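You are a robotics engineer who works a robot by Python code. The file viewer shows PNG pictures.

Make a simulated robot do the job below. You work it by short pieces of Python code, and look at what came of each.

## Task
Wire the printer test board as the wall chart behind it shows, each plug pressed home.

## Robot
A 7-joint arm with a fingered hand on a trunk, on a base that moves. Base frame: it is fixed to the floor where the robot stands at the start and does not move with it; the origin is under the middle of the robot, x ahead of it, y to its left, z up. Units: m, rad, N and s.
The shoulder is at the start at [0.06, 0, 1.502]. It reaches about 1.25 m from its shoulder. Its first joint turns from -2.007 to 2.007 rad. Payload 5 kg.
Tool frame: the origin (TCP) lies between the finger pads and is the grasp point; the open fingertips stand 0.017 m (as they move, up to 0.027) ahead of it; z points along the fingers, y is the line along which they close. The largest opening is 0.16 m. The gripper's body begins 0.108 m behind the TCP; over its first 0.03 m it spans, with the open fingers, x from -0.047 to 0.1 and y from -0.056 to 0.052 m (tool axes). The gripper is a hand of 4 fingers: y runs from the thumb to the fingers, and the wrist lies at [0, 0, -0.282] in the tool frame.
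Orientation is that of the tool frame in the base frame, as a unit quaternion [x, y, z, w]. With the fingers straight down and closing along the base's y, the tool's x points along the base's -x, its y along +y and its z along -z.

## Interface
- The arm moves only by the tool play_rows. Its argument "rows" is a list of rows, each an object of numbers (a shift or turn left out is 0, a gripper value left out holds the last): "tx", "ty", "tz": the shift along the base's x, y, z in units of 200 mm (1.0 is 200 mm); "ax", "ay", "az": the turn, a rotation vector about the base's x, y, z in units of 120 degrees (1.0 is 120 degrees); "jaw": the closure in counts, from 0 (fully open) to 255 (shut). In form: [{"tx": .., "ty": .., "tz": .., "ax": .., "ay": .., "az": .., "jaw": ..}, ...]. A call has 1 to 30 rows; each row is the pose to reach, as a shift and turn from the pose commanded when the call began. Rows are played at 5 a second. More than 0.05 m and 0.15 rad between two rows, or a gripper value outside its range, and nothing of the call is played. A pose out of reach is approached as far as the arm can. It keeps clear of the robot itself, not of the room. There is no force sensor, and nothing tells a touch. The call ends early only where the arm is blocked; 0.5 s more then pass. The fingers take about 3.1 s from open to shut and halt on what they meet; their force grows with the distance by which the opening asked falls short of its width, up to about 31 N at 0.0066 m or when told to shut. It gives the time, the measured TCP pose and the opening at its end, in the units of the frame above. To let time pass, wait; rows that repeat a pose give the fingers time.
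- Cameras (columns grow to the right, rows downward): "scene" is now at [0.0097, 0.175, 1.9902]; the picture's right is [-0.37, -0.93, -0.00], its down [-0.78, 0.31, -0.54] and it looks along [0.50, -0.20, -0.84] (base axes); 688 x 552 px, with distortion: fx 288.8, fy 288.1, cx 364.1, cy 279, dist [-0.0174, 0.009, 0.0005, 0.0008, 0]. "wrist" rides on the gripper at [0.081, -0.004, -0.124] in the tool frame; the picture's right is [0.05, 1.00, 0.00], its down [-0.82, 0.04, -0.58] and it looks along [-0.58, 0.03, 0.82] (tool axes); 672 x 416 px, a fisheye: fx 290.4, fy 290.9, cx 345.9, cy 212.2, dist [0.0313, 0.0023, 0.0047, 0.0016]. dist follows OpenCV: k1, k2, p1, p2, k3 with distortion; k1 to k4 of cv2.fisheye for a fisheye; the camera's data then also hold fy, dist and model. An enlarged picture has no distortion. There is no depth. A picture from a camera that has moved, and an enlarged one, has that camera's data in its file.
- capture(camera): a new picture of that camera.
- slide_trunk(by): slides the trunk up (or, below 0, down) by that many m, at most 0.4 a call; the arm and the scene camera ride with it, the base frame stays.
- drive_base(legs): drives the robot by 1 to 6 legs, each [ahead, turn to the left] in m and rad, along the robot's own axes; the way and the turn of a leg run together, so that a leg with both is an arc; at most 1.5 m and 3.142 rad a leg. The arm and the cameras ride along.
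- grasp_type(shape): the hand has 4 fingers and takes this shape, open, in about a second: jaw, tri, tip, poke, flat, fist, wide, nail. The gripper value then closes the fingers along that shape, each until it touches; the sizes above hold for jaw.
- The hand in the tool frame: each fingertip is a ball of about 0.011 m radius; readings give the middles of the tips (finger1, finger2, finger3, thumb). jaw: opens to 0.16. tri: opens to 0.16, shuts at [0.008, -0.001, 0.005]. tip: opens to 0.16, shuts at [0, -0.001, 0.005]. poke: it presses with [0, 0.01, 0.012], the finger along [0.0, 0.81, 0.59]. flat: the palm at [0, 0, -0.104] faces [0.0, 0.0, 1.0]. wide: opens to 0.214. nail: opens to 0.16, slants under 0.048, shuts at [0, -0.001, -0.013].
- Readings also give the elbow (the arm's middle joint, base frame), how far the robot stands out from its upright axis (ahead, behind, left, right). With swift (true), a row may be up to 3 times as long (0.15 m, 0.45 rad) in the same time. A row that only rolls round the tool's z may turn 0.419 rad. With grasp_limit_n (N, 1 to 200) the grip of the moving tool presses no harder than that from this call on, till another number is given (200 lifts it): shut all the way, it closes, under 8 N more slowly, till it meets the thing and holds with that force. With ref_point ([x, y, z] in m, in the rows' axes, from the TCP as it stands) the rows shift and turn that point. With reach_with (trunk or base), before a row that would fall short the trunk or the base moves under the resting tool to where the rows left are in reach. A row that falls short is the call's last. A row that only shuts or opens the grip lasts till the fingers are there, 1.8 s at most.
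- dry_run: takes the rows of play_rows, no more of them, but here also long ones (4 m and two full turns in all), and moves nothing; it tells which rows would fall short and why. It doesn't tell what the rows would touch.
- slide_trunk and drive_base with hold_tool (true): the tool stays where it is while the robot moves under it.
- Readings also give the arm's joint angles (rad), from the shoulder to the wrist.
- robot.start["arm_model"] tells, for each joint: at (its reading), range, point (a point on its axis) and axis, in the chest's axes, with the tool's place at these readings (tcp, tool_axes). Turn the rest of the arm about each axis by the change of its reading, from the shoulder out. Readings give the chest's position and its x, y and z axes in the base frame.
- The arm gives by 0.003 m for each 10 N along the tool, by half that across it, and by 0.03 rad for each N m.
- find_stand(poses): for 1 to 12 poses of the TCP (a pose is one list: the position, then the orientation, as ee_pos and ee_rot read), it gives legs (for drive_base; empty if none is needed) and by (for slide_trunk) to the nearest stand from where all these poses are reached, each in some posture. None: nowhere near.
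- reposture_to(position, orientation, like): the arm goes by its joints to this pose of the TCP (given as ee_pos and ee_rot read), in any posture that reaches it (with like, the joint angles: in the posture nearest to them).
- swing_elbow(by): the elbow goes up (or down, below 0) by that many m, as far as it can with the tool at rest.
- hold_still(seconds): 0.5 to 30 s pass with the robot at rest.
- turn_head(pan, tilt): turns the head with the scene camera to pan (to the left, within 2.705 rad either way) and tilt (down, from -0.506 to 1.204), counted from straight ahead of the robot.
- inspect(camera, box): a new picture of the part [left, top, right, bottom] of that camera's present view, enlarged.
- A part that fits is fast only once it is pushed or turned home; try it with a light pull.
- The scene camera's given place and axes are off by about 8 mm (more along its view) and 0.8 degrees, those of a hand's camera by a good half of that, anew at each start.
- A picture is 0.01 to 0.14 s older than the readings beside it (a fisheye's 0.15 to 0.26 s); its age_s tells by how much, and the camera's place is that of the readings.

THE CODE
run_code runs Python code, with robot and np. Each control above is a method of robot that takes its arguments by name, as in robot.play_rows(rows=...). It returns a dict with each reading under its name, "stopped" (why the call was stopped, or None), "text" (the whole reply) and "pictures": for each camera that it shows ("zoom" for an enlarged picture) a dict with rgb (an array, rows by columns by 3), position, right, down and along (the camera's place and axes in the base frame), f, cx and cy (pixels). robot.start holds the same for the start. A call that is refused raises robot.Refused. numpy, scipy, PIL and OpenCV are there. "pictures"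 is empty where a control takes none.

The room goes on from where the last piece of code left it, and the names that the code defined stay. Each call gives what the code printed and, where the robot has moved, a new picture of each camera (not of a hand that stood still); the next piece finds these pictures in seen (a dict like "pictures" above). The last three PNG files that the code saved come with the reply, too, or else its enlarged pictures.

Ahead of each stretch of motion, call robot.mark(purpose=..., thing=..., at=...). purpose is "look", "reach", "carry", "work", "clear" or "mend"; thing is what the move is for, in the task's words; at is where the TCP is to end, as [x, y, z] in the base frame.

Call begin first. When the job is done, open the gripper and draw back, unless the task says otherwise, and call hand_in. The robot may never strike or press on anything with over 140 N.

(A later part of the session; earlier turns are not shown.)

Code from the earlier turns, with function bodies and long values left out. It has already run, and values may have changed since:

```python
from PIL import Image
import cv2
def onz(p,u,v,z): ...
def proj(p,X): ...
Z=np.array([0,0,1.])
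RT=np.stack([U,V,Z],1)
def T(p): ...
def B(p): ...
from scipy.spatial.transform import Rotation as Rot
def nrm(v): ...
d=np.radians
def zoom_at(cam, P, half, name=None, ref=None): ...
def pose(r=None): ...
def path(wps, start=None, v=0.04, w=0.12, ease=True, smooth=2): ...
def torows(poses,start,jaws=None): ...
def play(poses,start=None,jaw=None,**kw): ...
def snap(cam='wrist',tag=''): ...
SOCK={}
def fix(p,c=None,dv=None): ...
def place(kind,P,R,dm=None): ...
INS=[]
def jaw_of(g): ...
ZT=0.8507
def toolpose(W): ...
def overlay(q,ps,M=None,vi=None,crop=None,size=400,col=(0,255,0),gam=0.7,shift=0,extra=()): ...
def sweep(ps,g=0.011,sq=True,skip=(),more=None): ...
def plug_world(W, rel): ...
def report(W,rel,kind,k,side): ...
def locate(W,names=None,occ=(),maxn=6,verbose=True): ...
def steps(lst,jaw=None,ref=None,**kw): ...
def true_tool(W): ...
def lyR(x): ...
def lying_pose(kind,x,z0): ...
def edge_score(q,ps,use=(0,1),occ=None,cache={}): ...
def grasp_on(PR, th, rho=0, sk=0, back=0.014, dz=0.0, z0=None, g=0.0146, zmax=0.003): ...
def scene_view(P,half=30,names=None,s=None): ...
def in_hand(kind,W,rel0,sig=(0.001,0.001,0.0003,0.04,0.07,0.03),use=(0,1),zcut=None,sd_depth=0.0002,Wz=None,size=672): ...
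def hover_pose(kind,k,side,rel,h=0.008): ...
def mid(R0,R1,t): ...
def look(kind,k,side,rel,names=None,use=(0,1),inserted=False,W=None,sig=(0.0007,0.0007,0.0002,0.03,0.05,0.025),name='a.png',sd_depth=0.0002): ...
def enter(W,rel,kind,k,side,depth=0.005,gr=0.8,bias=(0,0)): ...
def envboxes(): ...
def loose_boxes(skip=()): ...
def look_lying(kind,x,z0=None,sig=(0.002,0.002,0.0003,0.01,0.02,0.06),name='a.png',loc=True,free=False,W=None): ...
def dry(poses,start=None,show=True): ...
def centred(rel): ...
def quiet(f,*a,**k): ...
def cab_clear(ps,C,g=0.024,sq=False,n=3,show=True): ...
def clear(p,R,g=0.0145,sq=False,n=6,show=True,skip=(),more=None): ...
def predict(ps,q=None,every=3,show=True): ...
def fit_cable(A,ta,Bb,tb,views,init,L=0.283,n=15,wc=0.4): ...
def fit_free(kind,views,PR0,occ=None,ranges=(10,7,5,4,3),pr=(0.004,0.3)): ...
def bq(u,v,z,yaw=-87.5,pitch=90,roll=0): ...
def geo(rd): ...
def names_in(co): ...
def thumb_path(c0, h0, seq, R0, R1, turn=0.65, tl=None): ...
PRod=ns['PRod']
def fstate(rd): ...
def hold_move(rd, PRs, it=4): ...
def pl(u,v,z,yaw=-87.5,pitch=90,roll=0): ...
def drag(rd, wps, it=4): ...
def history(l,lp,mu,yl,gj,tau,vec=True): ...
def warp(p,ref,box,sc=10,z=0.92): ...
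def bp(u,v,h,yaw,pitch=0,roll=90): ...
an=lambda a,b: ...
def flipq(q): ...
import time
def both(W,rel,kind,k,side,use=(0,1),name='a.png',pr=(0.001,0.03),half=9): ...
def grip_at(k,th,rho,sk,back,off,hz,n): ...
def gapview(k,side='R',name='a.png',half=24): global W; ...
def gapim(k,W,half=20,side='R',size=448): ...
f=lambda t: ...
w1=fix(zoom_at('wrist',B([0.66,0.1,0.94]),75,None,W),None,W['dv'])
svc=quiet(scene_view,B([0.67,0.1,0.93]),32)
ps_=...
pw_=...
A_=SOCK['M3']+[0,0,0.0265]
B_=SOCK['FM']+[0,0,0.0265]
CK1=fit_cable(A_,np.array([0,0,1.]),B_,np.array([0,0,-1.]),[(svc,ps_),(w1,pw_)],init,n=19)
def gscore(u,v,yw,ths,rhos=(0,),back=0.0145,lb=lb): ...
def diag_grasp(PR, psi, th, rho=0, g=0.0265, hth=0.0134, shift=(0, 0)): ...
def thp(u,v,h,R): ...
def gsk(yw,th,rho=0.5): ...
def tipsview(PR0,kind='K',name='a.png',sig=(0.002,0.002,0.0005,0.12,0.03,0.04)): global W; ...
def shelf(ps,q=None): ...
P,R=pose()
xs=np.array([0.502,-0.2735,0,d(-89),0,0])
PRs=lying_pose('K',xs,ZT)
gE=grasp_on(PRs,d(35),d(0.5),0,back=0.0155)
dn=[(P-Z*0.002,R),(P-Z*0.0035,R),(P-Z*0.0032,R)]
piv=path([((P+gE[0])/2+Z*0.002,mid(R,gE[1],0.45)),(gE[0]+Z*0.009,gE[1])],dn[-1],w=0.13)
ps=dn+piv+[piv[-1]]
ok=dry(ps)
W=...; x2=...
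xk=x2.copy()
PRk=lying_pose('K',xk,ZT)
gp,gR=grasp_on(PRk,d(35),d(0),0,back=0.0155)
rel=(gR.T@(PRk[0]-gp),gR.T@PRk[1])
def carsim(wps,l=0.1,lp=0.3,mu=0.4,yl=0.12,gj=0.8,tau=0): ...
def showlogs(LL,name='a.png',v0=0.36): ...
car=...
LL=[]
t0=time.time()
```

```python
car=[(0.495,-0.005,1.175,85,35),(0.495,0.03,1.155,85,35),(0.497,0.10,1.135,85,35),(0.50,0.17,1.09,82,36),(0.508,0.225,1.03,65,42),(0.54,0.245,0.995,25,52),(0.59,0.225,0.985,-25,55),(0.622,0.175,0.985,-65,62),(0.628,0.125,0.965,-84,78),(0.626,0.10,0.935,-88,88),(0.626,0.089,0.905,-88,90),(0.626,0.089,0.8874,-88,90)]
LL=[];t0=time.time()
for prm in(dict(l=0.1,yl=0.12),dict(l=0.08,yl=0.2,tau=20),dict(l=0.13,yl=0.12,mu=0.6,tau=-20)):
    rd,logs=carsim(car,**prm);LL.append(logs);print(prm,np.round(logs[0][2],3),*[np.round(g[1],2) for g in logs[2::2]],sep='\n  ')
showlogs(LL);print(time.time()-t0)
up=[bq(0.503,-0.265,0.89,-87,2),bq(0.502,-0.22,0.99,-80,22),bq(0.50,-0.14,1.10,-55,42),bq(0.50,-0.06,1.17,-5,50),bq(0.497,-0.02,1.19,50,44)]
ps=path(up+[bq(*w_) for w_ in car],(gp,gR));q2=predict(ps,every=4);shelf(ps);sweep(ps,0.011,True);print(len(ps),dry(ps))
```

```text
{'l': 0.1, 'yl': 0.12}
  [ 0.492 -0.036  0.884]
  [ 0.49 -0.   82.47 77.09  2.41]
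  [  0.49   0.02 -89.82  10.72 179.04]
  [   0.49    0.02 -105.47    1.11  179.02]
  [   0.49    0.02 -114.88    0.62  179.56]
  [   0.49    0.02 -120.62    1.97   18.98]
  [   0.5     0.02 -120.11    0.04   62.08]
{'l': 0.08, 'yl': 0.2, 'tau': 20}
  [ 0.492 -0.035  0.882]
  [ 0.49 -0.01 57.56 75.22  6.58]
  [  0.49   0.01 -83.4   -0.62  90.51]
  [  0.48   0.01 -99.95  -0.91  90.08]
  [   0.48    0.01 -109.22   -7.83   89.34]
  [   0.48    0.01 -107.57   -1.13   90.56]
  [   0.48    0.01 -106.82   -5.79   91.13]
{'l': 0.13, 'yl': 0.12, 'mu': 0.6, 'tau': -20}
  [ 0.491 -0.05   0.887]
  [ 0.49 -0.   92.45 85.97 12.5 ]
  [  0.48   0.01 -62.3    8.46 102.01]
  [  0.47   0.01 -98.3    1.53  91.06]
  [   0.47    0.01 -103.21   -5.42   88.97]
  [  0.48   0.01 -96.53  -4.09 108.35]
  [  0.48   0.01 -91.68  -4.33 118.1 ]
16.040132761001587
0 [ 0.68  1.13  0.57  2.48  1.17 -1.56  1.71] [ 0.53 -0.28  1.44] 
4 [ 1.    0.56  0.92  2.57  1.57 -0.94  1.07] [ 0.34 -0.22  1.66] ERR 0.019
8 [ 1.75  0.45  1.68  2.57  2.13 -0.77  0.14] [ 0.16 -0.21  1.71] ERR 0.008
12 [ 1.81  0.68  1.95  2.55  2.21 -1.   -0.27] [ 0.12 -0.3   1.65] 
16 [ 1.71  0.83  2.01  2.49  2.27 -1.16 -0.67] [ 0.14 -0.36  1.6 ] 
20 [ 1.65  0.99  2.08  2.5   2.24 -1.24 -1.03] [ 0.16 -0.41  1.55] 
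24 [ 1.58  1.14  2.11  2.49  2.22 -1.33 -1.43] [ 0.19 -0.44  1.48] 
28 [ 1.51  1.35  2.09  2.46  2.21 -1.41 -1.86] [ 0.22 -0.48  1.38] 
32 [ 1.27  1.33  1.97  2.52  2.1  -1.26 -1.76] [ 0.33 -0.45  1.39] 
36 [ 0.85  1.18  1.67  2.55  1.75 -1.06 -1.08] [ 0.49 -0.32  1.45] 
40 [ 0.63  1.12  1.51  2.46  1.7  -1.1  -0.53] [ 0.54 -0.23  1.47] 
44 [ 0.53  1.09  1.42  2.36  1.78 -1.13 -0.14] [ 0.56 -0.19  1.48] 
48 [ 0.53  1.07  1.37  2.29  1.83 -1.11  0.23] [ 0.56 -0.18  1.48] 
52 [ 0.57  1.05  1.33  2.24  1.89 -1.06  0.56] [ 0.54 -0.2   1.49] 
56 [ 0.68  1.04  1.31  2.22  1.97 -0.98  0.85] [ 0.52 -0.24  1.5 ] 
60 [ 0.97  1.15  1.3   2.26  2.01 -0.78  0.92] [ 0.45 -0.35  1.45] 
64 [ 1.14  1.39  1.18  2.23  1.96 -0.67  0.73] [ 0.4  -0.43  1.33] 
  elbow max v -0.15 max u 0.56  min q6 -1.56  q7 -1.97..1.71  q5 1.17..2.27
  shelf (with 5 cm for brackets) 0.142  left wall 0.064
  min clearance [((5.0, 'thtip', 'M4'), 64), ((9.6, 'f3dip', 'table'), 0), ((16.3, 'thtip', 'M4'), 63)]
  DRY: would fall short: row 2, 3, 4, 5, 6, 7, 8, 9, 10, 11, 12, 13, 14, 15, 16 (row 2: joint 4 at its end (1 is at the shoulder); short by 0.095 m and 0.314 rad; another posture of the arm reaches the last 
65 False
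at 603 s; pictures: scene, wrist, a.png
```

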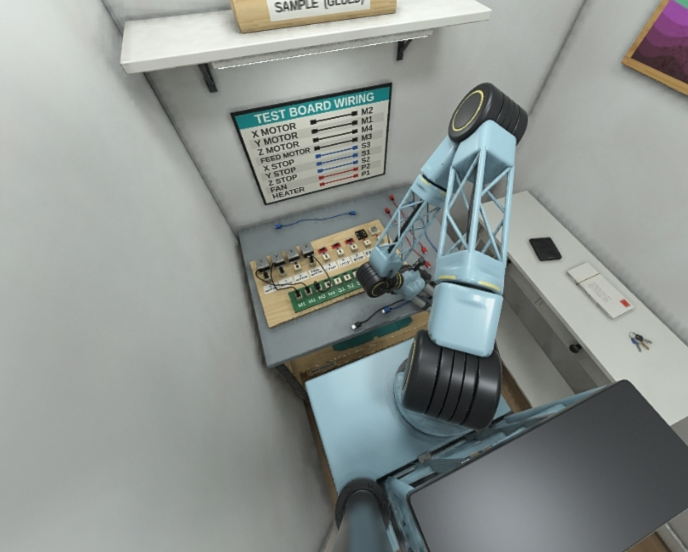

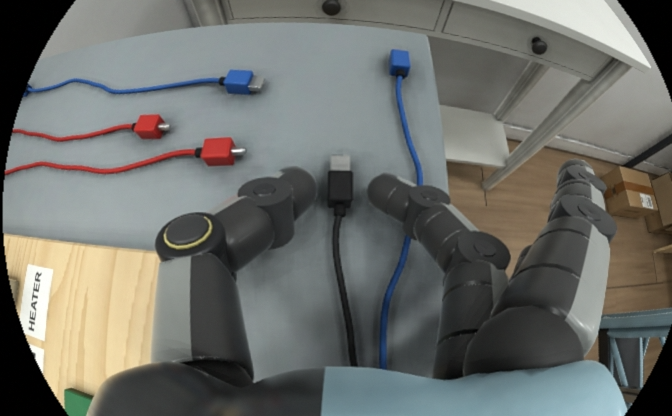

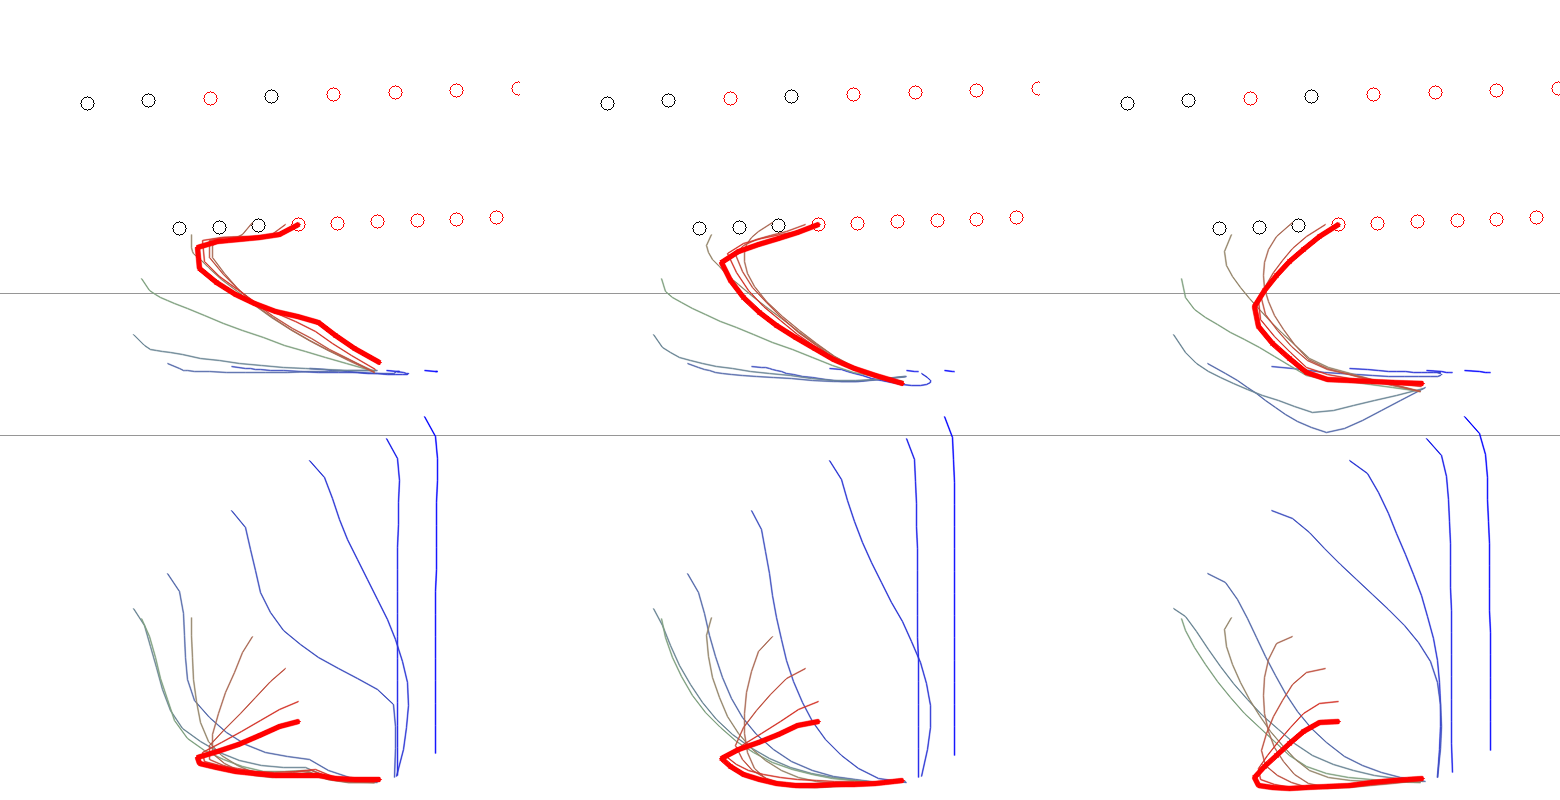

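```python
up=[bq(0.505,-0.268,0.885,-88,2),bq(0.512,-0.235,0.965,-96,24),bq(0.522,-0.16,1.06,-92,52),bq(0.522,-0.085,1.145,-50,58),bq(0.515,-0.04,1.18,15,57),bq(0.503,-0.015,1.18,78,50)]
ps=path(up,(gp,gR),w=0.14);q2=predict(ps,every=3);shelf(ps);sweep(ps,0.011,True);print(len(ps),dry([(gp,gR)]+ps))
car=[(0.50,0.05,1.145,82,46),(0.50,0.125,1.115,82,42),(0.503,0.19,1.07,78,42),(0.515,0.235,1.02,60,46),(0.548,0.245,0.995,20,54),(0.595,0.222,0.988,-28,57),(0.622,0.175,0.988,-65,64),(0.628,0.125,0.968,-84,78),(0.626,0.101,0.94,-88,88)]
ps2=path([bq(*w_) for w_ in car],ps[-1],w=0.14);q3=predict(ps2,q2,every=3);shelf(ps2,q2);sweep(ps2,0.011,True);print(len(ps2))
print(robot.dry_run(rows=torows(([(gp,gR)]+ps+ps2)[::-1][::2][::-1],pose()))['text'][:300])
```

```text
0 [ 0.69  1.12  0.58  2.47  1.18 -1.56  1.71] [ 0.53 -0.28  1.44] 
3 [ 1.01  0.8   0.92  2.51  1.49 -1.17  1.38] [ 0.38 -0.3   1.58] 
6 [ 1.47  0.71  1.38  2.47  1.95 -0.97  0.86] [ 0.23 -0.32  1.63] 
9 [ 1.61  0.82  1.67  2.43  2.16 -1.1   0.47] [ 0.18 -0.36  1.6 ] 
12 [ 1.58  0.92  1.81  2.39  2.24 -1.25  0.14] [ 0.19 -0.39  1.56] 
15 [ 1.52  0.99  1.89  2.38  2.24 -1.36 -0.16] [ 0.21 -0.41  1.54] 
18 [ 1.45  1.06  1.95  2.38  2.22 -1.46 -0.47] [ 0.24 -0.42  1.51] 
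21 [ 1.39  1.14  2.    2.39  2.19 -1.55 -0.77] [ 0.27 -0.43  1.48] 
24 [ 1.35  1.24  2.05  2.41  2.16 -1.61 -1.1 ] [ 0.29 -0.44  1.44] 
27 [ 1.31  1.35  2.1   2.42  2.13 -1.67 -1.43] [ 0.31 -0.45  1.39] 
30 [ 1.28  1.42  2.14  2.43  2.12 -1.71 -1.67] [ 0.33 -0.46  1.35] 
  elbow max v -0.28 max u 0.53  min q6 -1.71  q7 -1.67..1.71  q5 1.18..2.24
  shelf (with 5 cm for brackets) 0.173  left wall 0.294
  min clearance [((8.7, 'f3dip', 'table'), 0), ((33.3, 'f3tip', 'table'), 1), ((61.2, 'f3tip', 'table'), 2)]
31 True
0 [ 1.25  1.42  2.12  2.45  2.11 -1.69 -1.65] [ 0.34 -0.45  1.35] 
3 [ 1.06  1.45  2.01  2.51  1.98 -1.51 -1.49] [ 0.43 -0.41  1.33] 
6 [ 0.82  1.42  1.81  2.52  1.76 -1.39 -1.15] [ 0.52 -0.33  1.34] 
9 [ 0.63  1.38  1.65  2.46  1.65 -1.39 -0.65] [ 0.57 -0.25  1.35] 
12 [ 0.57  1.36  1.59  2.37  1.68 -1.41 -0.29] [ 0.59 -0.22  1.36] 
15 [ 0.55  1.35  1.55  2.3   1.72 -1.41  0.04] [ 0.59 -0.22  1.36] 
18 [ 0.58  1.34  1.53  2.25  1.74 -1.38  0.36] [ 0.58 -0.23  1.37] 
21 [ 0.64  1.34  1.52  2.22  1.78 -1.34  0.65] [ 0.57 -0.25  1.37] 
24 [ 0.75  1.35  1.52  2.21  1.8  -1.28  0.92] [ 0.54 -0.3   1.36] 
27 [ 0.99  1.45  1.52  2.25  1.8  -1.14  1.05] [ 0.46 -0.39  1.31] 
30 [ 1.19  1.61  1.46  2.27  1.79 -1.02  0.95] [ 0.38 -0.45  1.23] 
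  elbow max v -0.21 max u 0.59  min q6 -1.69  q7 -1.65..1.05  q5 1.65..2.11
  shelf (with 5 cm for brackets) 0.123  left wall 0.059
  min clearance [((37.3, 'f2tip', 'bootM3'), 30), ((41.1, 'f2tip', 'bootM3'), 29), ((52.6, 'f2tip', 'bootM3'), 28)]
31
Traceback (most recent call last):
  File "code440", line 5, in <module>
    print(robot.dry_run(rows=torows(([(gp,gR)]+ps+ps2)[::-1][::2][::-1],pose()))['text'][:300])
          ~~~~~~~~~~~~~^^^^^^^^^^^^^^^^^^^^^^^^^^^^^^^^^^^^^^^^^^^^^^^^^^^^^^^^^
Refused: the rows must be a list of 1 to 30 entries
at 603 s; pictures: scene, wrist
```

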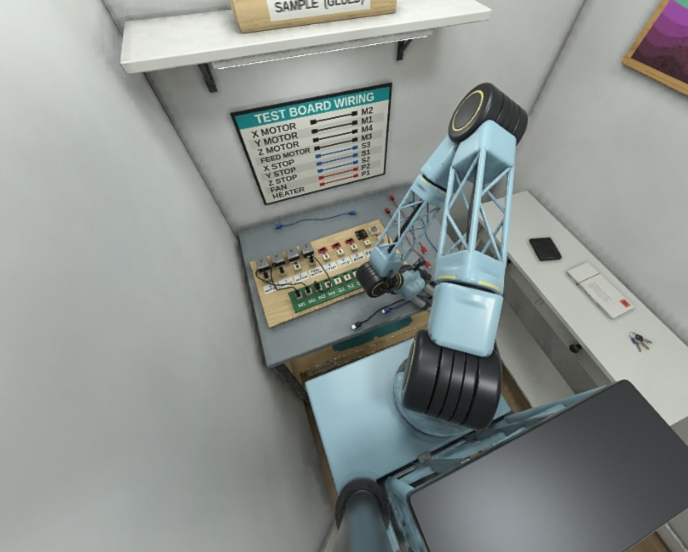

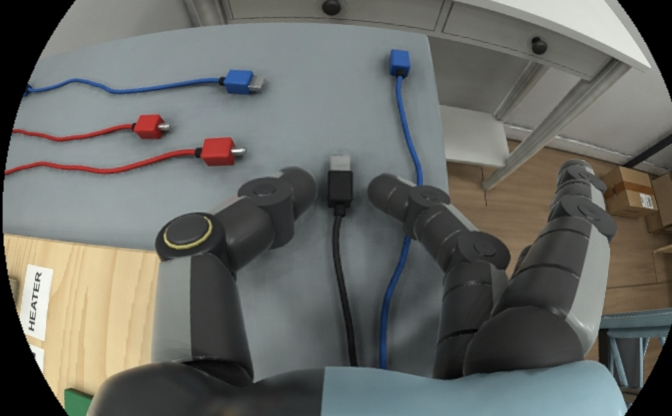

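```python
def pick2(W,gp,gR,lift,thing,force=18,g0=0.025,low=0.0004,n=3):
    st=true_tool(W);dz=st[0][2]-gp[2];g2=gp-Z*low;a=gR[:,2].copy();a[2]=0;a=nrm(a) if np.linalg.norm(a)>0.2 else gR[:,0]
    dn=[(g2+(st[0]-g2)*f*np.array([0.5,0.5,1]),mid(st[1],gR,1-f*0.6)) for f in ((0.55,0.2,0.0) if dz>0.013 else (0.35,0.0))]
    hold=[(g2+a*0.0004*(i+1)-a*0.0008,gR) for i in range(n)]
    ps=dn+hold+lift;jw=[jaw_of(g0)]*(len(dn)-1)+[jaw_of(0.0205)]+[255]*(n+len(lift))
    if not dry(ps,st): print('not moved');return None
    robot.mark(purpose='reach',thing=thing,at=list(gp))
    return play(ps,st,jw,grasp_limit_n=force)
ps=path(up,(gp,gR),w=0.14);ps+=[ps[-1]]
r=pick2(W,gp,gR,ps[:1],'Z MOTOR lead plug');print(r['fingertips'])
ft=np.array(r['fingertips'])
if ft[1,1]-ft[3,1]>0.0305:
    robot.mark(purpose='carry',thing='Z MOTOR lead plug to M4, laying its free plug on the front strip',at=list(hover_pose('K','M4','R',rel)[0]))
    r=play(ps[1:],ps[0],255);print(r['fingertips'])
    W=snap();rel2,im=in_hand('K',W,centred(rel));Image.fromarray(im).save('a.png')
    s1=quiet(scene_view,B([0.5,-0.05,0.93]),45);Image.fromarray(s1['rgb']).save('b.png')
```

```text
t 605.1 stop None uvz [ 0.5024 -0.2507  0.8844] gap 0.0133 q [0.693, 1.121, 0.581, 2.471, 1.182, -1.555, 1.702] elbow [ 0.52 -0.28  1.44] chest z 1.2517
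 err mm [-0.5  0.3  0.8] rot [-0.0011  0.0035 -0.0032]
[[0.0306, 0.1085, -0.0015], [-0.0003, 0.0123, 0.0068], [-0.0302, 0.1055, 0.0], [0.0002, -0.0208, 0.0034]]
t 612.6 stop None uvz [ 0.5024 -0.021   1.2013] gap 0.0131 q [1.323, 1.344, 2.107, 2.429, 2.143, -1.637, -1.709] elbow [ 0.31 -0.46  1.39] chest z 1.2537
 err mm [-0.2  0.4  1. ] rot [ 0.0051  0.0005 -0.0033]
[[0.0295, 0.1072, 0.0002], [-0.0004, 0.0133, 0.0065], [-0.0298, 0.0943, 0.0048], [-0.0006, -0.0209, 0.0032]]
search 0.68 (next -) [  0.2  -1.5  -0.1  -5.3 -27.   50.3]
d [ -0.05  -0.01   0.04   5.23 -10.8    0.28] depth 0.06 rms 0.29 n 205
 theta 37.2 rho 0.1 skew 2.9  pinch in plug mm [-15.9  -2.5   5.2] tip in tool [12.14 -5.19 29.67]
at 615 s; pictures: scene, wrist, a.png, b.png
```

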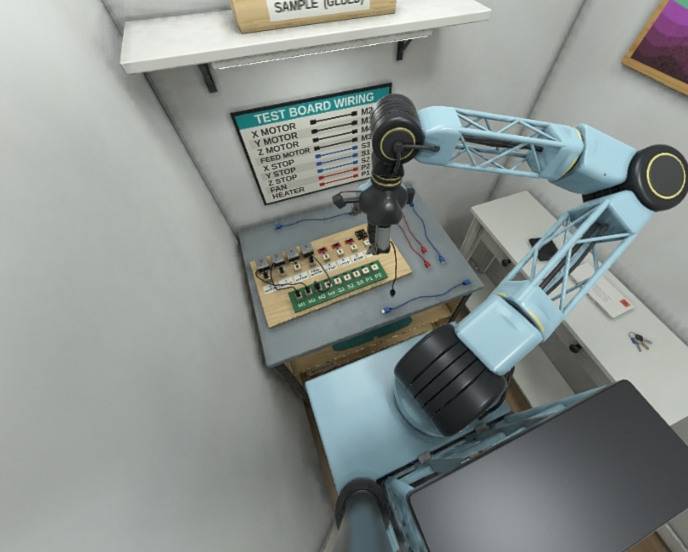

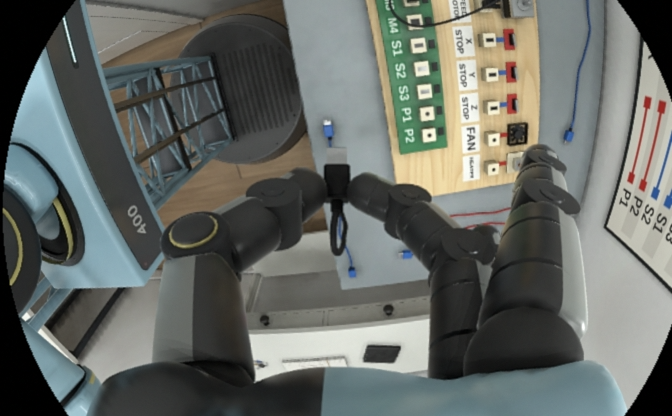

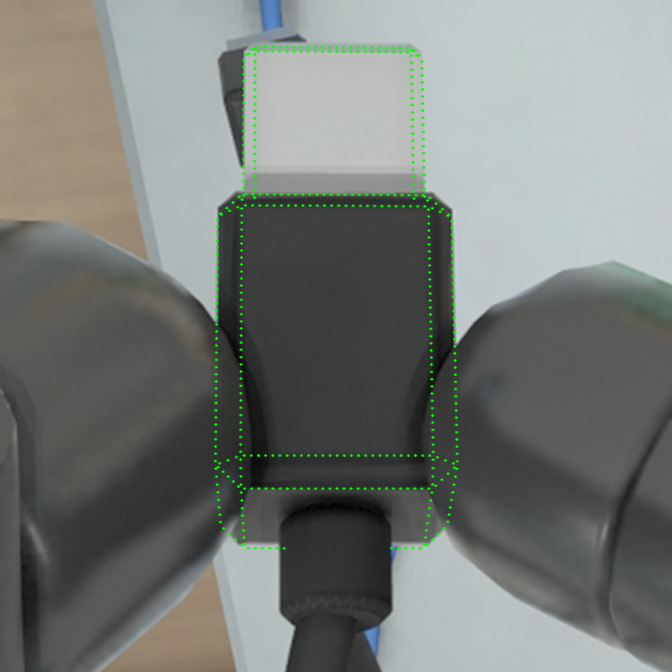

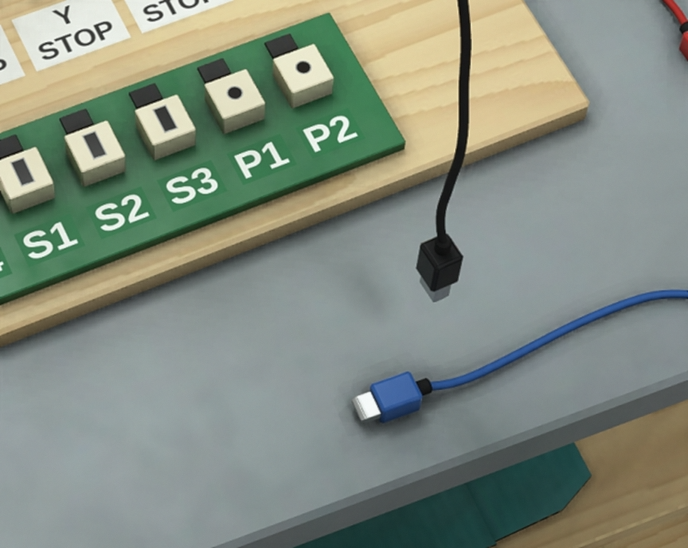

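```python
rel=rel2;P,R=toolpose(W);wq=fix(W['z']);
# rough position: scene ray to the front face centre, wrist ray near its corner
def rayT(q,u,v):
    a=onz(q,u,v,1.0);b=onz(q,u,v,0.86);return T(a),T(b)
for z_ in(0.88,0.89,0.90,0.91,0.92): print(z_,T(onz(s1,438,278,z_)))
pw=zoom_at('wrist',B([0.485,-0.075,0.9]),16,'a.png',W);pw=fix(pw)
sf=quiet(scene_view,onz(s1,438,272,0.9),7);Image.fromarray(sf['rgb']).save('b.png')
for z_ in(0.88,0.90,0.92): print(z_,T(onz(pw,336,336,z_)),np.round(proj(pw,onz(s1,438,278,z_))))
```

```text
0.88 [ 0.5067 -0.1035  0.88  ]
0.89 [ 0.5019 -0.1003  0.89  ]
0.9 [ 0.4972 -0.0971  0.9   ]
0.91 [ 0.4924 -0.0938  0.91  ]
0.92 [ 0.4876 -0.0906  0.92  ]
0.88 [ 0.4836 -0.083   0.88  ] [476. 423.]
0.9 [ 0.4849 -0.0773  0.9   ] [422. 432.]
0.92 [ 0.4862 -0.0717  0.92  ] [363. 442.]
at 615 s; pictures: a.png, b.png
```

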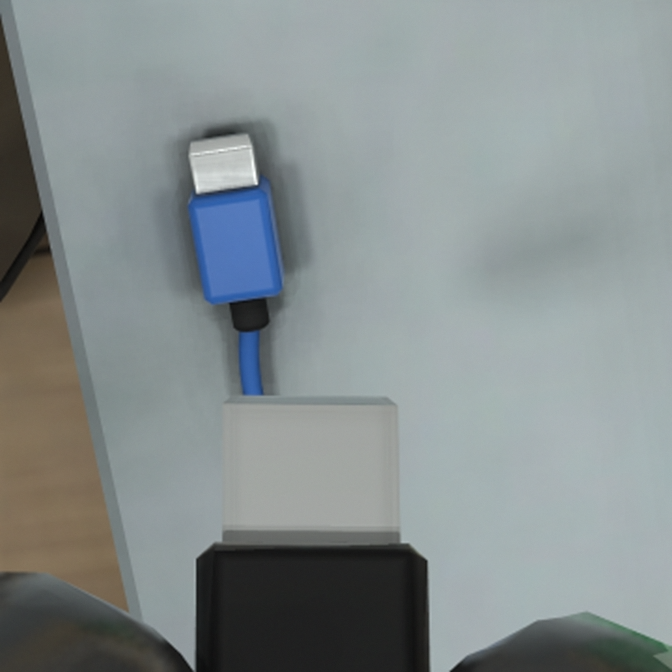

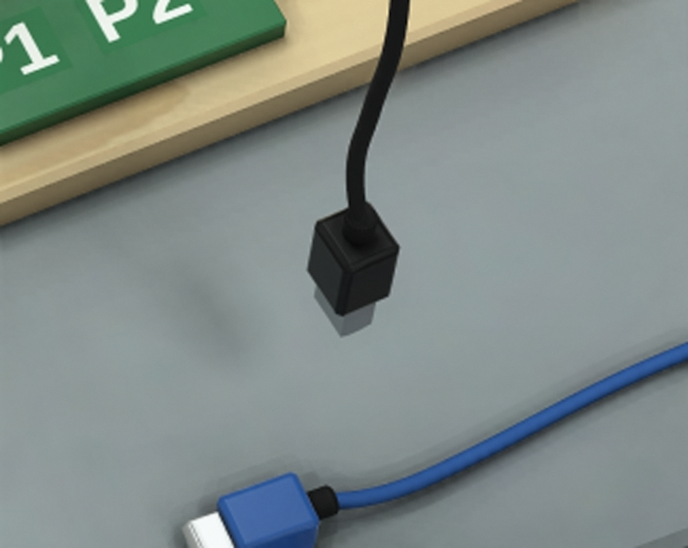

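```python
car=[(0.505,0.025,1.145,76,48),(0.507,0.065,1.127,75,46),(0.508,0.13,1.113,75,44),(0.51,0.19,1.078,72,44),(0.517,0.235,1.028,62,46)]
ps=path([bq(*w_) for w_ in car],v=0.032);q3=predict(ps);shelf(ps);sweep(ps,0.011,True);ok=dry(ps);print(len(ps),ok)
if ok:
    r=play(ps,None,255)
    s1=quiet(scene_view,B([0.5,0.08,0.9]),45);Image.fromarray(s1['rgb']).save('b.png')
```

```text
0 [ 1.31  1.34  2.08  2.44  2.12 -1.61 -1.67] [ 0.31 -0.45  1.39] 
3 [ 1.16  1.3   1.97  2.51  1.99 -1.46 -1.43] [ 0.38 -0.42  1.4 ] 
6 [ 0.95  1.26  1.88  2.51  1.91 -1.36 -1.23] [ 0.46 -0.36  1.42] 
9 [ 0.72  1.23  1.69  2.48  1.77 -1.29 -0.92] [ 0.53 -0.28  1.43] 
11 [ 0.65  1.23  1.62  2.46  1.71 -1.28 -0.79] [ 0.55 -0.25  1.42] 
  elbow max v -0.25 max u 0.55  min q6 -1.61  q7 -1.67..-0.79  q5 1.71..2.12
  shelf (with 5 cm for brackets) 0.150  left wall 0.055
  min clearance [((58.7, 'cam', 'leftwall'), 11), ((63.8, 'cam', 'leftwall'), 10), ((76.6, 'cam', 'leftwall'), 9)]
12 True
t 617.4 stop None uvz [0.5183 0.2255 1.0476] gap 0.0127 q [0.642, 1.197, 1.609, 2.461, 1.726, -1.253, -0.798] elbow [ 0.55 -0.24  1.44] chest z 1.2521
 err mm [ 1.8 -0.8 -0.5] rot [-0.0054 -0.0032  0.0035]
at 618 s; pictures: scene, wrist, b.png
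```

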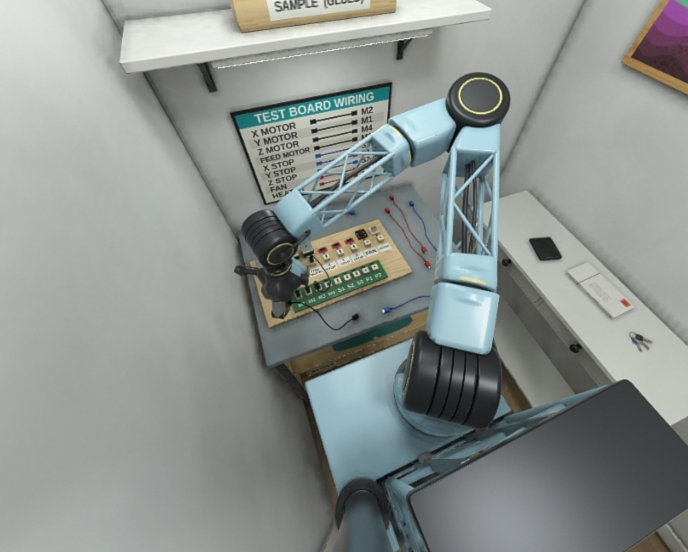

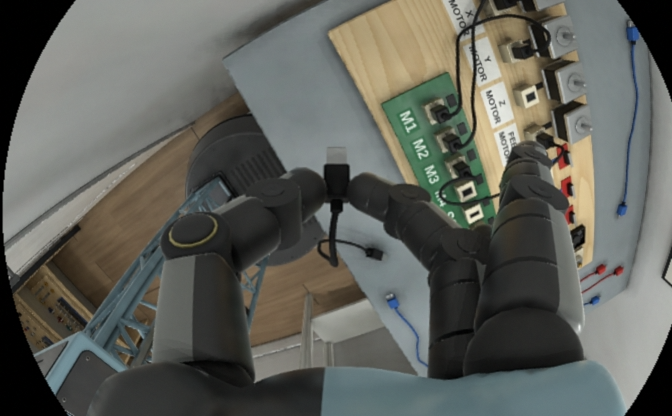

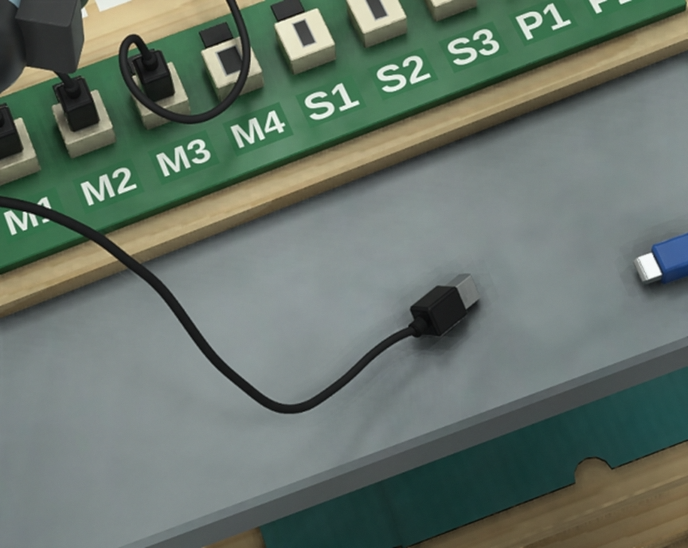

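```python
W=snap();locate(W);c0_=onz(s1,455,300,0.862);print(T(c0_))
sf=quiet(scene_view,c0_,6);pw=fix(zoom_at('wrist',c0_,14,None,W),None,W['dv'])
def tri2(q1,p1,q2,p2):
    A=[];b=[]
    for q,p in((q1,p1),(q2,p2)):
        o=q['position'];dr=nrm(onz(q,p[0],p[1],0.5)-o);M=np.eye(3)-np.outer(dr,dr);A.append(M);b.append(M@o)
    return np.linalg.lstsq(np.vstack(A),np.concatenate(b),rcond=None)[0]
def hunt(kind,views,c,yaws,pitches,rolls,size=480,top=3):
    res=[]
    for yw in yaws:
        for pt in pitches:
            for ro in rolls:
                PR0=(c,lyR([0,0,0,d(yw),d(pt),d(ro)]))
                try: PRf=quiet(fit_free,kind,views,PR0,ranges=(20,12,8,5,4,3),pr=(0.006,0.4))
                except Exception: continue
                res.append((sum(edge_score(q,place(kind,*PRf),(0,1),None) for q in views),PRf))
    res.sort(key=lambda a:-a[0])
    for sc,PRf in res[:top]: print(round(sc),np.round(T(PRf[0]),4),np.round(np.degrees(Rot.from_matrix(RT.T@PRf[1]).as_euler('ZYX'))))
    return res[0][1],np.hstack([overlay(q,place(kind,*res[0][1]),size=size) for q in views])
PRf,im=hunt('K',[sf,pw],onz(s1,453,301,0.866),(-60,-80),(15,35),(-45,0,45,90))
Image.fromarray(np.hstack([im,cv2.resize(pw['rgb'],(480,480))])).save('a.png')
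```

```text
cam  dv [0. 0. 0. 0. 0. 0.] sd [1. 1. 1.]
[0.4858 0.0341 0.862 ]
752 [0.4859 0.0353 0.862 ] [-64.  20.  52.]
752 [0.4859 0.0353 0.862 ] [-64.  20.  52.]
736 [0.4858 0.0346 0.8624] [-67.  17. -34.]
at 618 s; pictures: a.png
```

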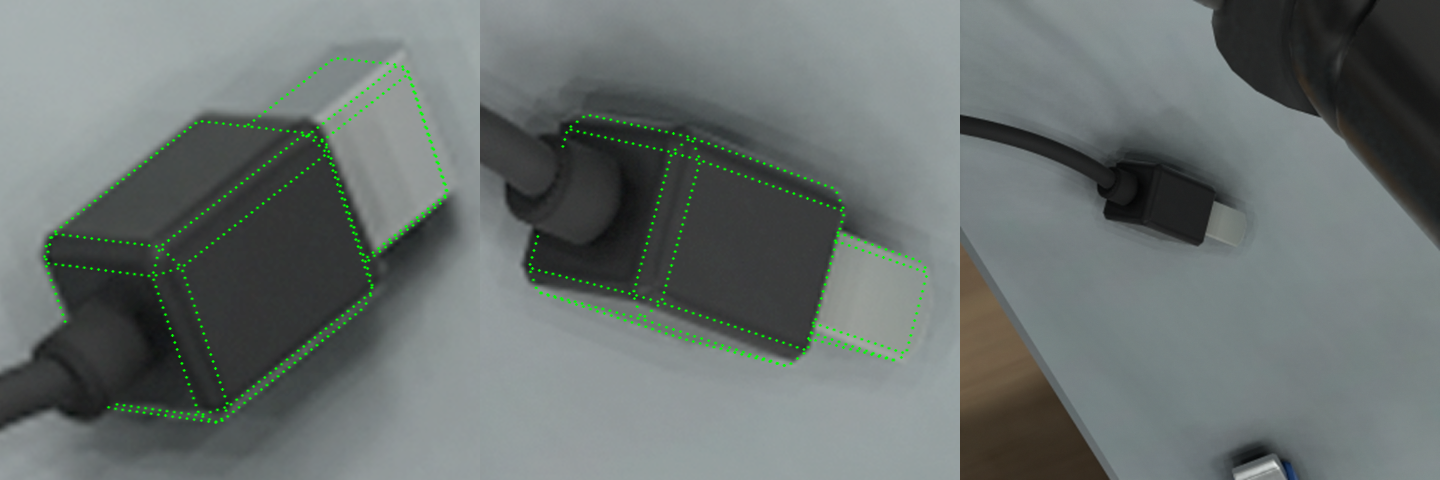

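```python
car=[(0.548,0.238,1.0,20,54),(0.595,0.215,0.99,-28,57),(0.622,0.172,0.988,-65,64),(0.628,0.122,0.968,-84,78),(0.627,0.101,0.938,-88,89)]
ps=path([bq(*w_) for w_ in car],w=0.14);ps+=[ps[-1]];q3=predict(ps);shelf(ps);sweep(ps,0.011,True);cab_clear(ps,CK1,0.011,True);ok=dry(ps);print(len(ps),ok)
if ok:
    r=play(ps,None,255)
    s1=quiet(scene_view,B([0.56,0.08,0.9]),45);Image.fromarray(s1['rgb']).save('b.png')
    W,rel=look('K','M4','R',rel)
```

```text
0 [ 0.63  1.19  1.6   2.45  1.73 -1.25 -0.75] [ 0.55 -0.24  1.44] 
3 [ 0.56  1.17  1.52  2.37  1.78 -1.26 -0.4 ] [ 0.56 -0.21  1.44] 
6 [ 0.53  1.16  1.46  2.29  1.85 -1.26 -0.09] [ 0.57 -0.19  1.45] 
9 [ 0.55  1.14  1.42  2.24  1.89 -1.22  0.2 ] [ 0.56 -0.2   1.45] 
12 [ 0.6   1.13  1.38  2.2   1.95 -1.17  0.48] [ 0.55 -0.22  1.46] 
15 [ 0.69  1.12  1.37  2.18  2.   -1.08  0.72] [ 0.53 -0.26  1.46] 
18 [ 0.89  1.17  1.36  2.21  2.04 -0.94  0.88] [ 0.48 -0.33  1.44] 
21 [ 1.13  1.36  1.32  2.23  2.06 -0.79  0.79] [ 0.4  -0.42  1.35] 
23 [ 1.15  1.39  1.31  2.23  2.06 -0.78  0.76] [ 0.39 -0.43  1.33] 
  elbow max v -0.19 max u 0.57  min q6 -1.27  q7 -0.75..0.89  q5 1.73..2.06
  shelf (with 5 cm for brackets) 0.131  left wall 0.055
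  min clearance [((34.9, 'thtip', 'bootM3'), 22), ((34.9, 'thtip', 'bootM3'), 23), ((39.1, 'thtip', 'bootM3'), 21)]
  cable [(np.float64(21.9), 22, 'thtip', [0.65, 0.086, 0.919]), (np.float64(21.9), 23, 'thtip', [0.65, 0.086, 0.919]), (np.float64(30.1), 21, 'thtip', [0.653, 0.087, 0.92])]
24 True
t 623.0 stop None uvz [0.622  0.0929 0.9577] gap 0.0133 q [1.157, 1.396, 1.307, 2.238, 2.054, -0.778, 0.77] elbow [ 0.39 -0.44  1.33] chest z 1.2525
 err mm [-1.7 -0.1 -0.3] rot [ 0.0028  0.0016 -0.0021]
search 0.60 (next -) [ 0.1  0.3 -0.  17.  -4.7  6.9]
d [ -0.04  -0.     0.07 -10.49 -10.95  -0.11] depth 0.08 rms 0.45 n 183
 theta 38.1 rho 0.5 skew 3.3  pinch in plug mm [-15.9  -2.2   5.2] tip in tool [12.58 -5.1  29.52]
cam  S1:26/0.07 M4:23/0.07 XS:27/0.02 ZM:19/0.09 dv [ 0.17  0.37  1.85  3.04  4.14 -0.23] sd [0.23 0.18 0.19]
tip - socket mm [-1.72 13.05 39.26] front [-1.81 13.43 51.08] rot err deg [-1.81 -0.44 -0.33]
at 623 s; pictures: scene, wrist, b.png, a.png
```

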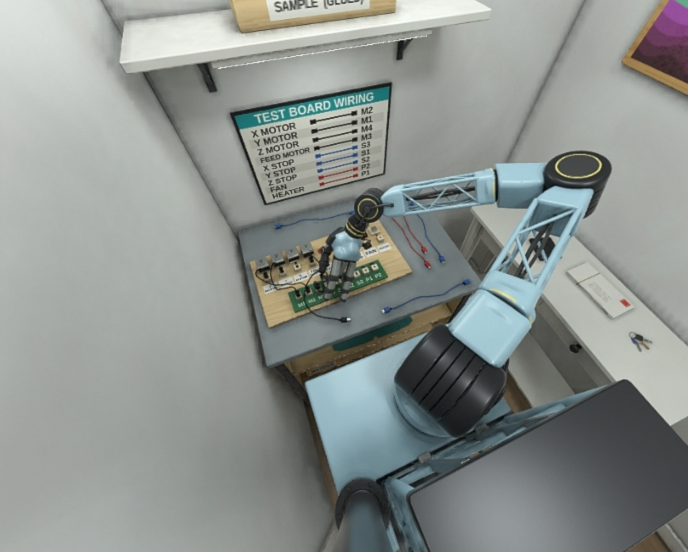

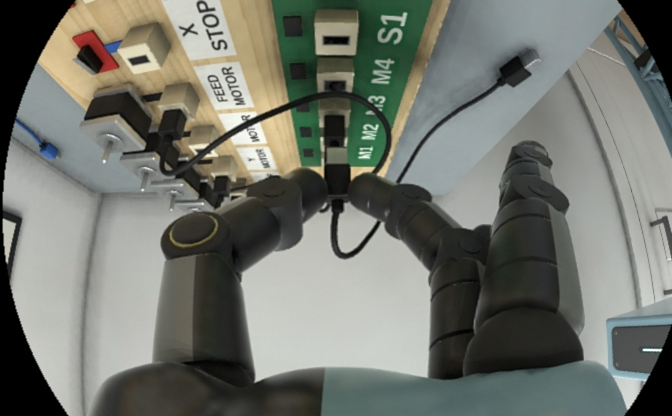

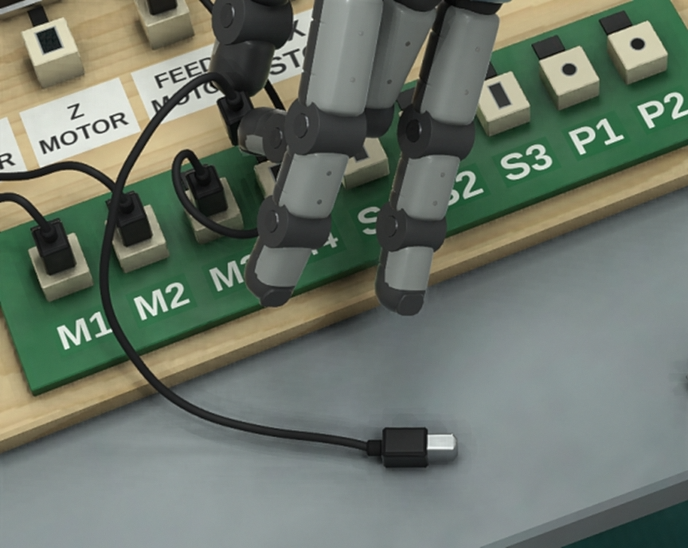

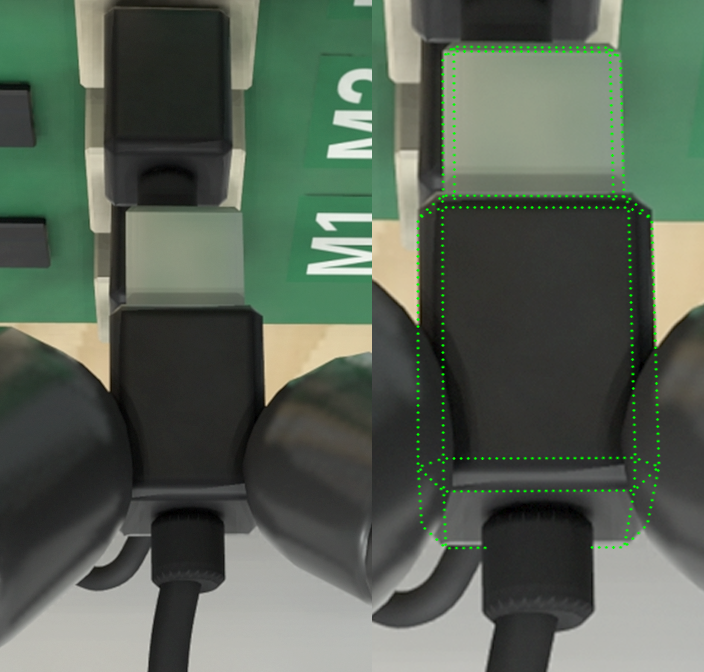

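```python
Wq=fix(W,None,W['dv'])
pw2=[(167,165),(180,172),(205,153),(235,130),(270,112),(305,99),(335,94),(365,102),(382,120),(389,145),(384,168)]
CK1=fit_cable(A_,np.array([0,0,1.]),B_,np.array([0,0,-1.]),[(svc,ps_),(w1,pw_),(Wq,pw2*3)],CK1,n=19);print(np.round(CK1[2:14],3))
Pp,Rp=plug_world(W,rel)
for dvv in(0.013,0.010,0.006,0.0):
  for h in(0.016,0.006):
    hp_=hover_pose('K','M4','R',rel,h);q_=(hp_[0]+B([0,dvv,0]),hp_[1]);print(dvv,h,cab_clear([q_],CK1,0.012,True,show=False)[0],clear(*q_,0.012,True,show=False)[0])
```

```text
cost 21.0
[[0.613 0.137 0.935]
 [0.598 0.135 0.93 ]
 [0.589 0.127 0.92 ]
 [0.588 0.115 0.91 ]
 [0.593 0.102 0.905]
 [0.604 0.091 0.901]
 [0.617 0.083 0.899]
 [0.632 0.08  0.902]
 [0.647 0.081 0.906]
 [0.662 0.084 0.911]
 [0.676 0.087 0.917]
 [0.69  0.092 0.923]]
0.013 0.016 (np.float64(14.1), 0, 'thtip', [0.651, 0.082, 0.908]) (18.8, 'thtip', 'bootM3')
0.013 0.006 (np.float64(6.1), 0, 'thdip', [0.664, 0.084, 0.912]) (14.2, 'thtip', 'plugM3')
0.01 0.016 (np.float64(12.7), 0, 'thtip', [0.651, 0.082, 0.908]) (21.2, 'thtip', 'bootM3')
0.01 0.006 (np.float64(4.8), 0, 'thtip', [0.648, 0.081, 0.906]) (16.6, 'thtip', 'plugM3')
0.006 0.016 (np.float64(11.2), 0, 'thtip', [0.651, 0.082, 0.908]) (24.5, 'thtip', 'bootM3')
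0.006 0.006 (np.float64(2.6), 0, 'thtip', [0.648, 0.081, 0.906]) (20.0, 'thtip', 'plugM3')
0.0 0.016 (np.float64(10.1), 0, 'thtip', [0.651, 0.082, 0.908]) (29.6, 'thtip', 'bootM3')
0.0 0.006 (np.float64(0.7), 0, 'thtip', [0.648, 0.081, 0.906]) (21.0, 'thtip', 'M4')
at 623 s; pictures: none, as the robot has not moved
```

```python
e,er,tip=report(W,rel,'K','M4','R');P,R=true_tool(W);rr=tuple(-er*0.9);h=0.0056
L=[(-e[0],dv-e[1],z-e[2],*rr) for dv,z in((0.0125,0.030),(0.0115,0.016),(0.009,0.008),(0.002,h),(-0.009,h),(-0.020,h),(-0.026,h),(-0.021,h),(-0.009,h+0.0005),(-0.001,h+0.001),(0,h+0.001),(0,h+0.001))]
robot.mark(purpose='carry',thing='Z MOTOR lead plug to M4, pushing the loop beside it aside',at=list(hover_pose('K','M4','R',rel,h)[0]))
r=steps(L,ref=tip-P,jaw=255)
W,rel=look('K','M4','R',rel)
s1=quiet(scene_view,B([0.62,0.08,0.9]),16);Image.fromarray(s1['rgb']).save('b.png')
```

```text
tip - socket mm [-1.72 13.05 39.26] front [-1.81 13.43 51.08] rot err deg [-1.81 -0.44 -0.33]
t 625.5 stop None uvz [0.6225 0.0786 0.9253] gap 0.0133 q [1.182, 1.457, 1.262, 2.204, 2.04, -0.785, 0.702] elbow [ 0.38 -0.45  1.3 ] chest z 1.2508
search 0.58 (next -) [ 0.   0.   0.  16.2 16.5 -2.5]
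d [ -0.13  -0.     0.14 -11.8  -12.56   1.38] depth 0.18 rms 0.57 n 191
 theta 37.8 rho 0.7 skew 3.2  pinch in plug mm [-16.   -2.2   5.4] tip in tool [12.38 -5.06 29.72]
cam  S2:32/0.07 S1:29/0.07 YS:23/0.08 M4:32/0.10 XS:27/0.05 ZM:30/0.05 dv [-1.59 -0.57  1.22  0.34  1.54  1.68] sd [0.13 0.09 0.12]
tip - socket mm [ 0.55 -1.07  6.43] front [ 0.61 -1.06 18.26] rot err deg [-0.06  0.31 -0.63]
at 625 s; pictures: scene, wrist, a.png, b.png
```

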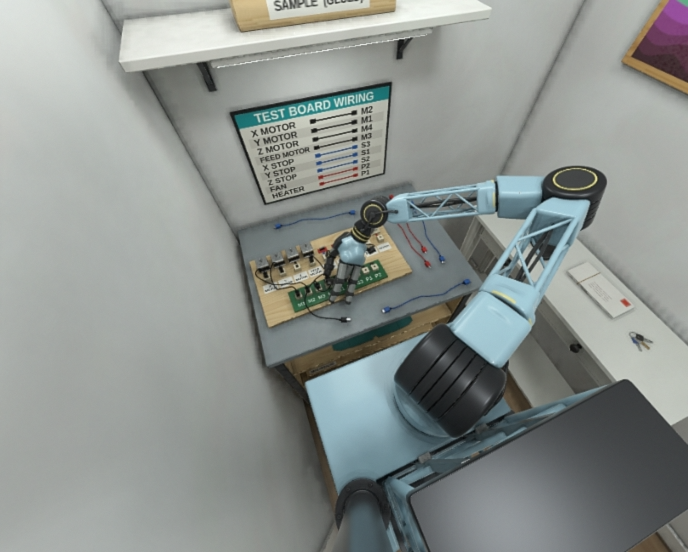

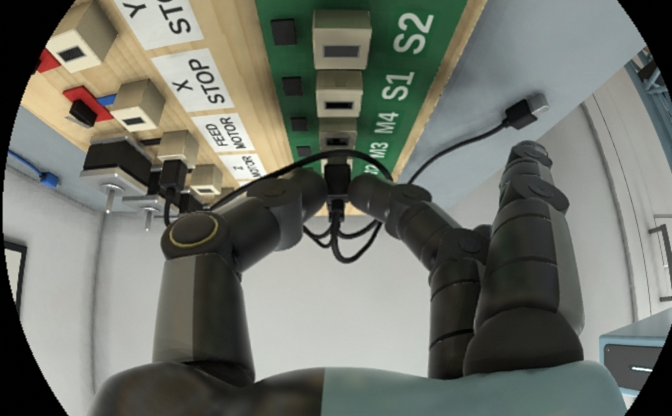

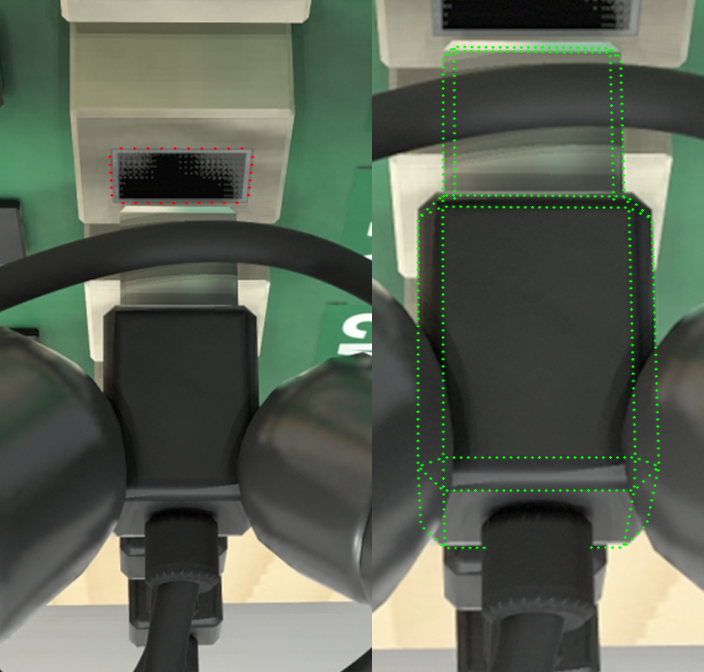

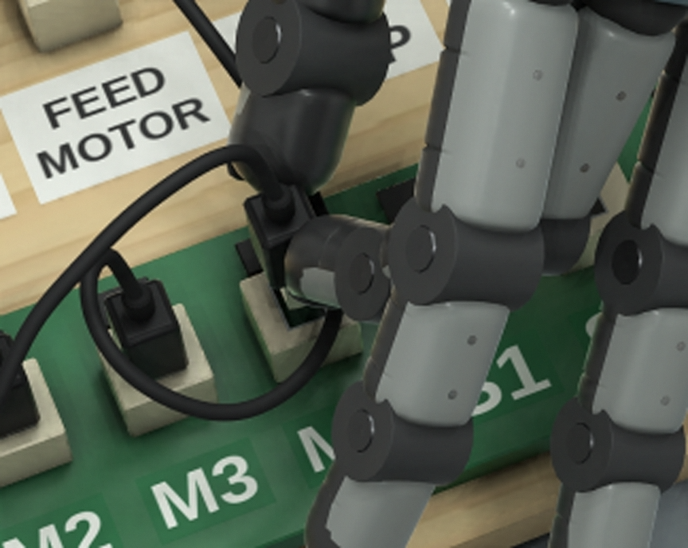

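```python
Wq=fix(W,None,W['dv']);wz=fix(W['z'],None,W['dv']);sc=672/672
pz=[(150,290),(215,262),(280,245),(340,241),(400,246),(460,260),(520,285)]
pw3=[(190,210),(215,205),(240,187),(270,173),(300,162),(335,154),(360,155),(380,165),(392,180)]
ps3=[(130,285),(108,255),(90,280),(100,335),(135,385),(190,410),(250,405),(300,375),(325,340),(333,315),(240,80),(210,40),(180,5)]
CK1b=fit_cable(A_,np.array([0,0,1.]),B_,np.array([0,0,-1.]),[(s1,ps3),(wz,pz),(Wq,pw3*3)],CK1,n=19);print(np.round(CK1b[4:13],4))
q_=hover_pose('K','M4','R',rel,-0.0118);print(cab_clear([q_],CK1b,0.012,True,show=False),clear(*q_,0.012,True,show=False,skip=('M4',))[:4])
```

```text
cost 19.6
[[0.5886 0.1268 0.9221]
 [0.5876 0.1135 0.9137]
 [0.5925 0.1002 0.907 ]
 [0.6026 0.0891 0.9021]
 [0.6163 0.0817 0.8999]
 [0.6316 0.0784 0.9011]
 [0.6464 0.0792 0.9065]
 [0.6614 0.0821 0.91  ]
 [0.6761 0.0857 0.9139]]
[(np.float64(-12.0), 0, 'thd', [0.65, 0.08, 0.908])] [(12.4, 'thtip', 'S1'), (16.7, 'f2tip', 'S1'), (18.7, 'thtip', 'pcb'), (21.3, 'f2tip', 'pcb')]
at 625 s; pictures: none, as the robot has not moved
```

```python
robot.mark(purpose='work',thing='plug into M4',at=list(q_[0]))
r=enter(W,rel,'K','M4','R',depth=0.0065)
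W,rel2=look('K','M4','R',rel,inserted=True)
gapview('M4',name='b.png',half=34)
```

```text
tip - socket mm [ 0.55 -1.07  6.43] front [ 0.61 -1.06 18.26] rot err deg [-0.06  0.31 -0.63]
t 626.9 stop None uvz [0.6228 0.08   0.9128] gap 0.0129 q [1.176, 1.473, 1.243, 2.199, 2.023, -0.777, 0.682] elbow [ 0.38 -0.44  1.29] chest z 1.2509
search 0.67 (next -) [ -0.4  -0.1   0.1 -27.  -29.   -0.9]
d [-0.09  0.01  0.06 -6.45 -9.36  0.06] depth 0.09 rms 0.52 n 100
 theta 40.0 rho -1.1 skew 3.2  pinch in plug mm [-15.6  -2.3   5.7] tip in tool [12.8  -4.98 29.19]
cam  S2:31/0.06 S1:31/0.07 YS:29/0.05 XS:28/0.06 dv [-0.56 -0.13  1.24 -1.3   0.75  1.7 ] sd [0.17 0.14 0.15]
tip - socket mm [-0.38 -1.   -5.24] front [-0.42 -0.59  6.58] rot err deg [-1.96 -0.14  2.01]
cam  S2:31/0.04 S1:30/0.06 YS:30/0.05 M4:15/0.04 XS:31/0.06 dv [-0.56 -0.14  1.25 -1.19  0.8   1.53] sd [0.15 0.13 0.13]
now pinch [-2.4 -5.9 22.4] [(9.7, 'thtip', 'M4'), (13.9, 'f2tip', 'M4'), (16.5, 'thtip', 'S1'), (20.7, 'f2tip', 'S1')]
at 627 s; pictures: scene, wrist, a.png, b.png
```

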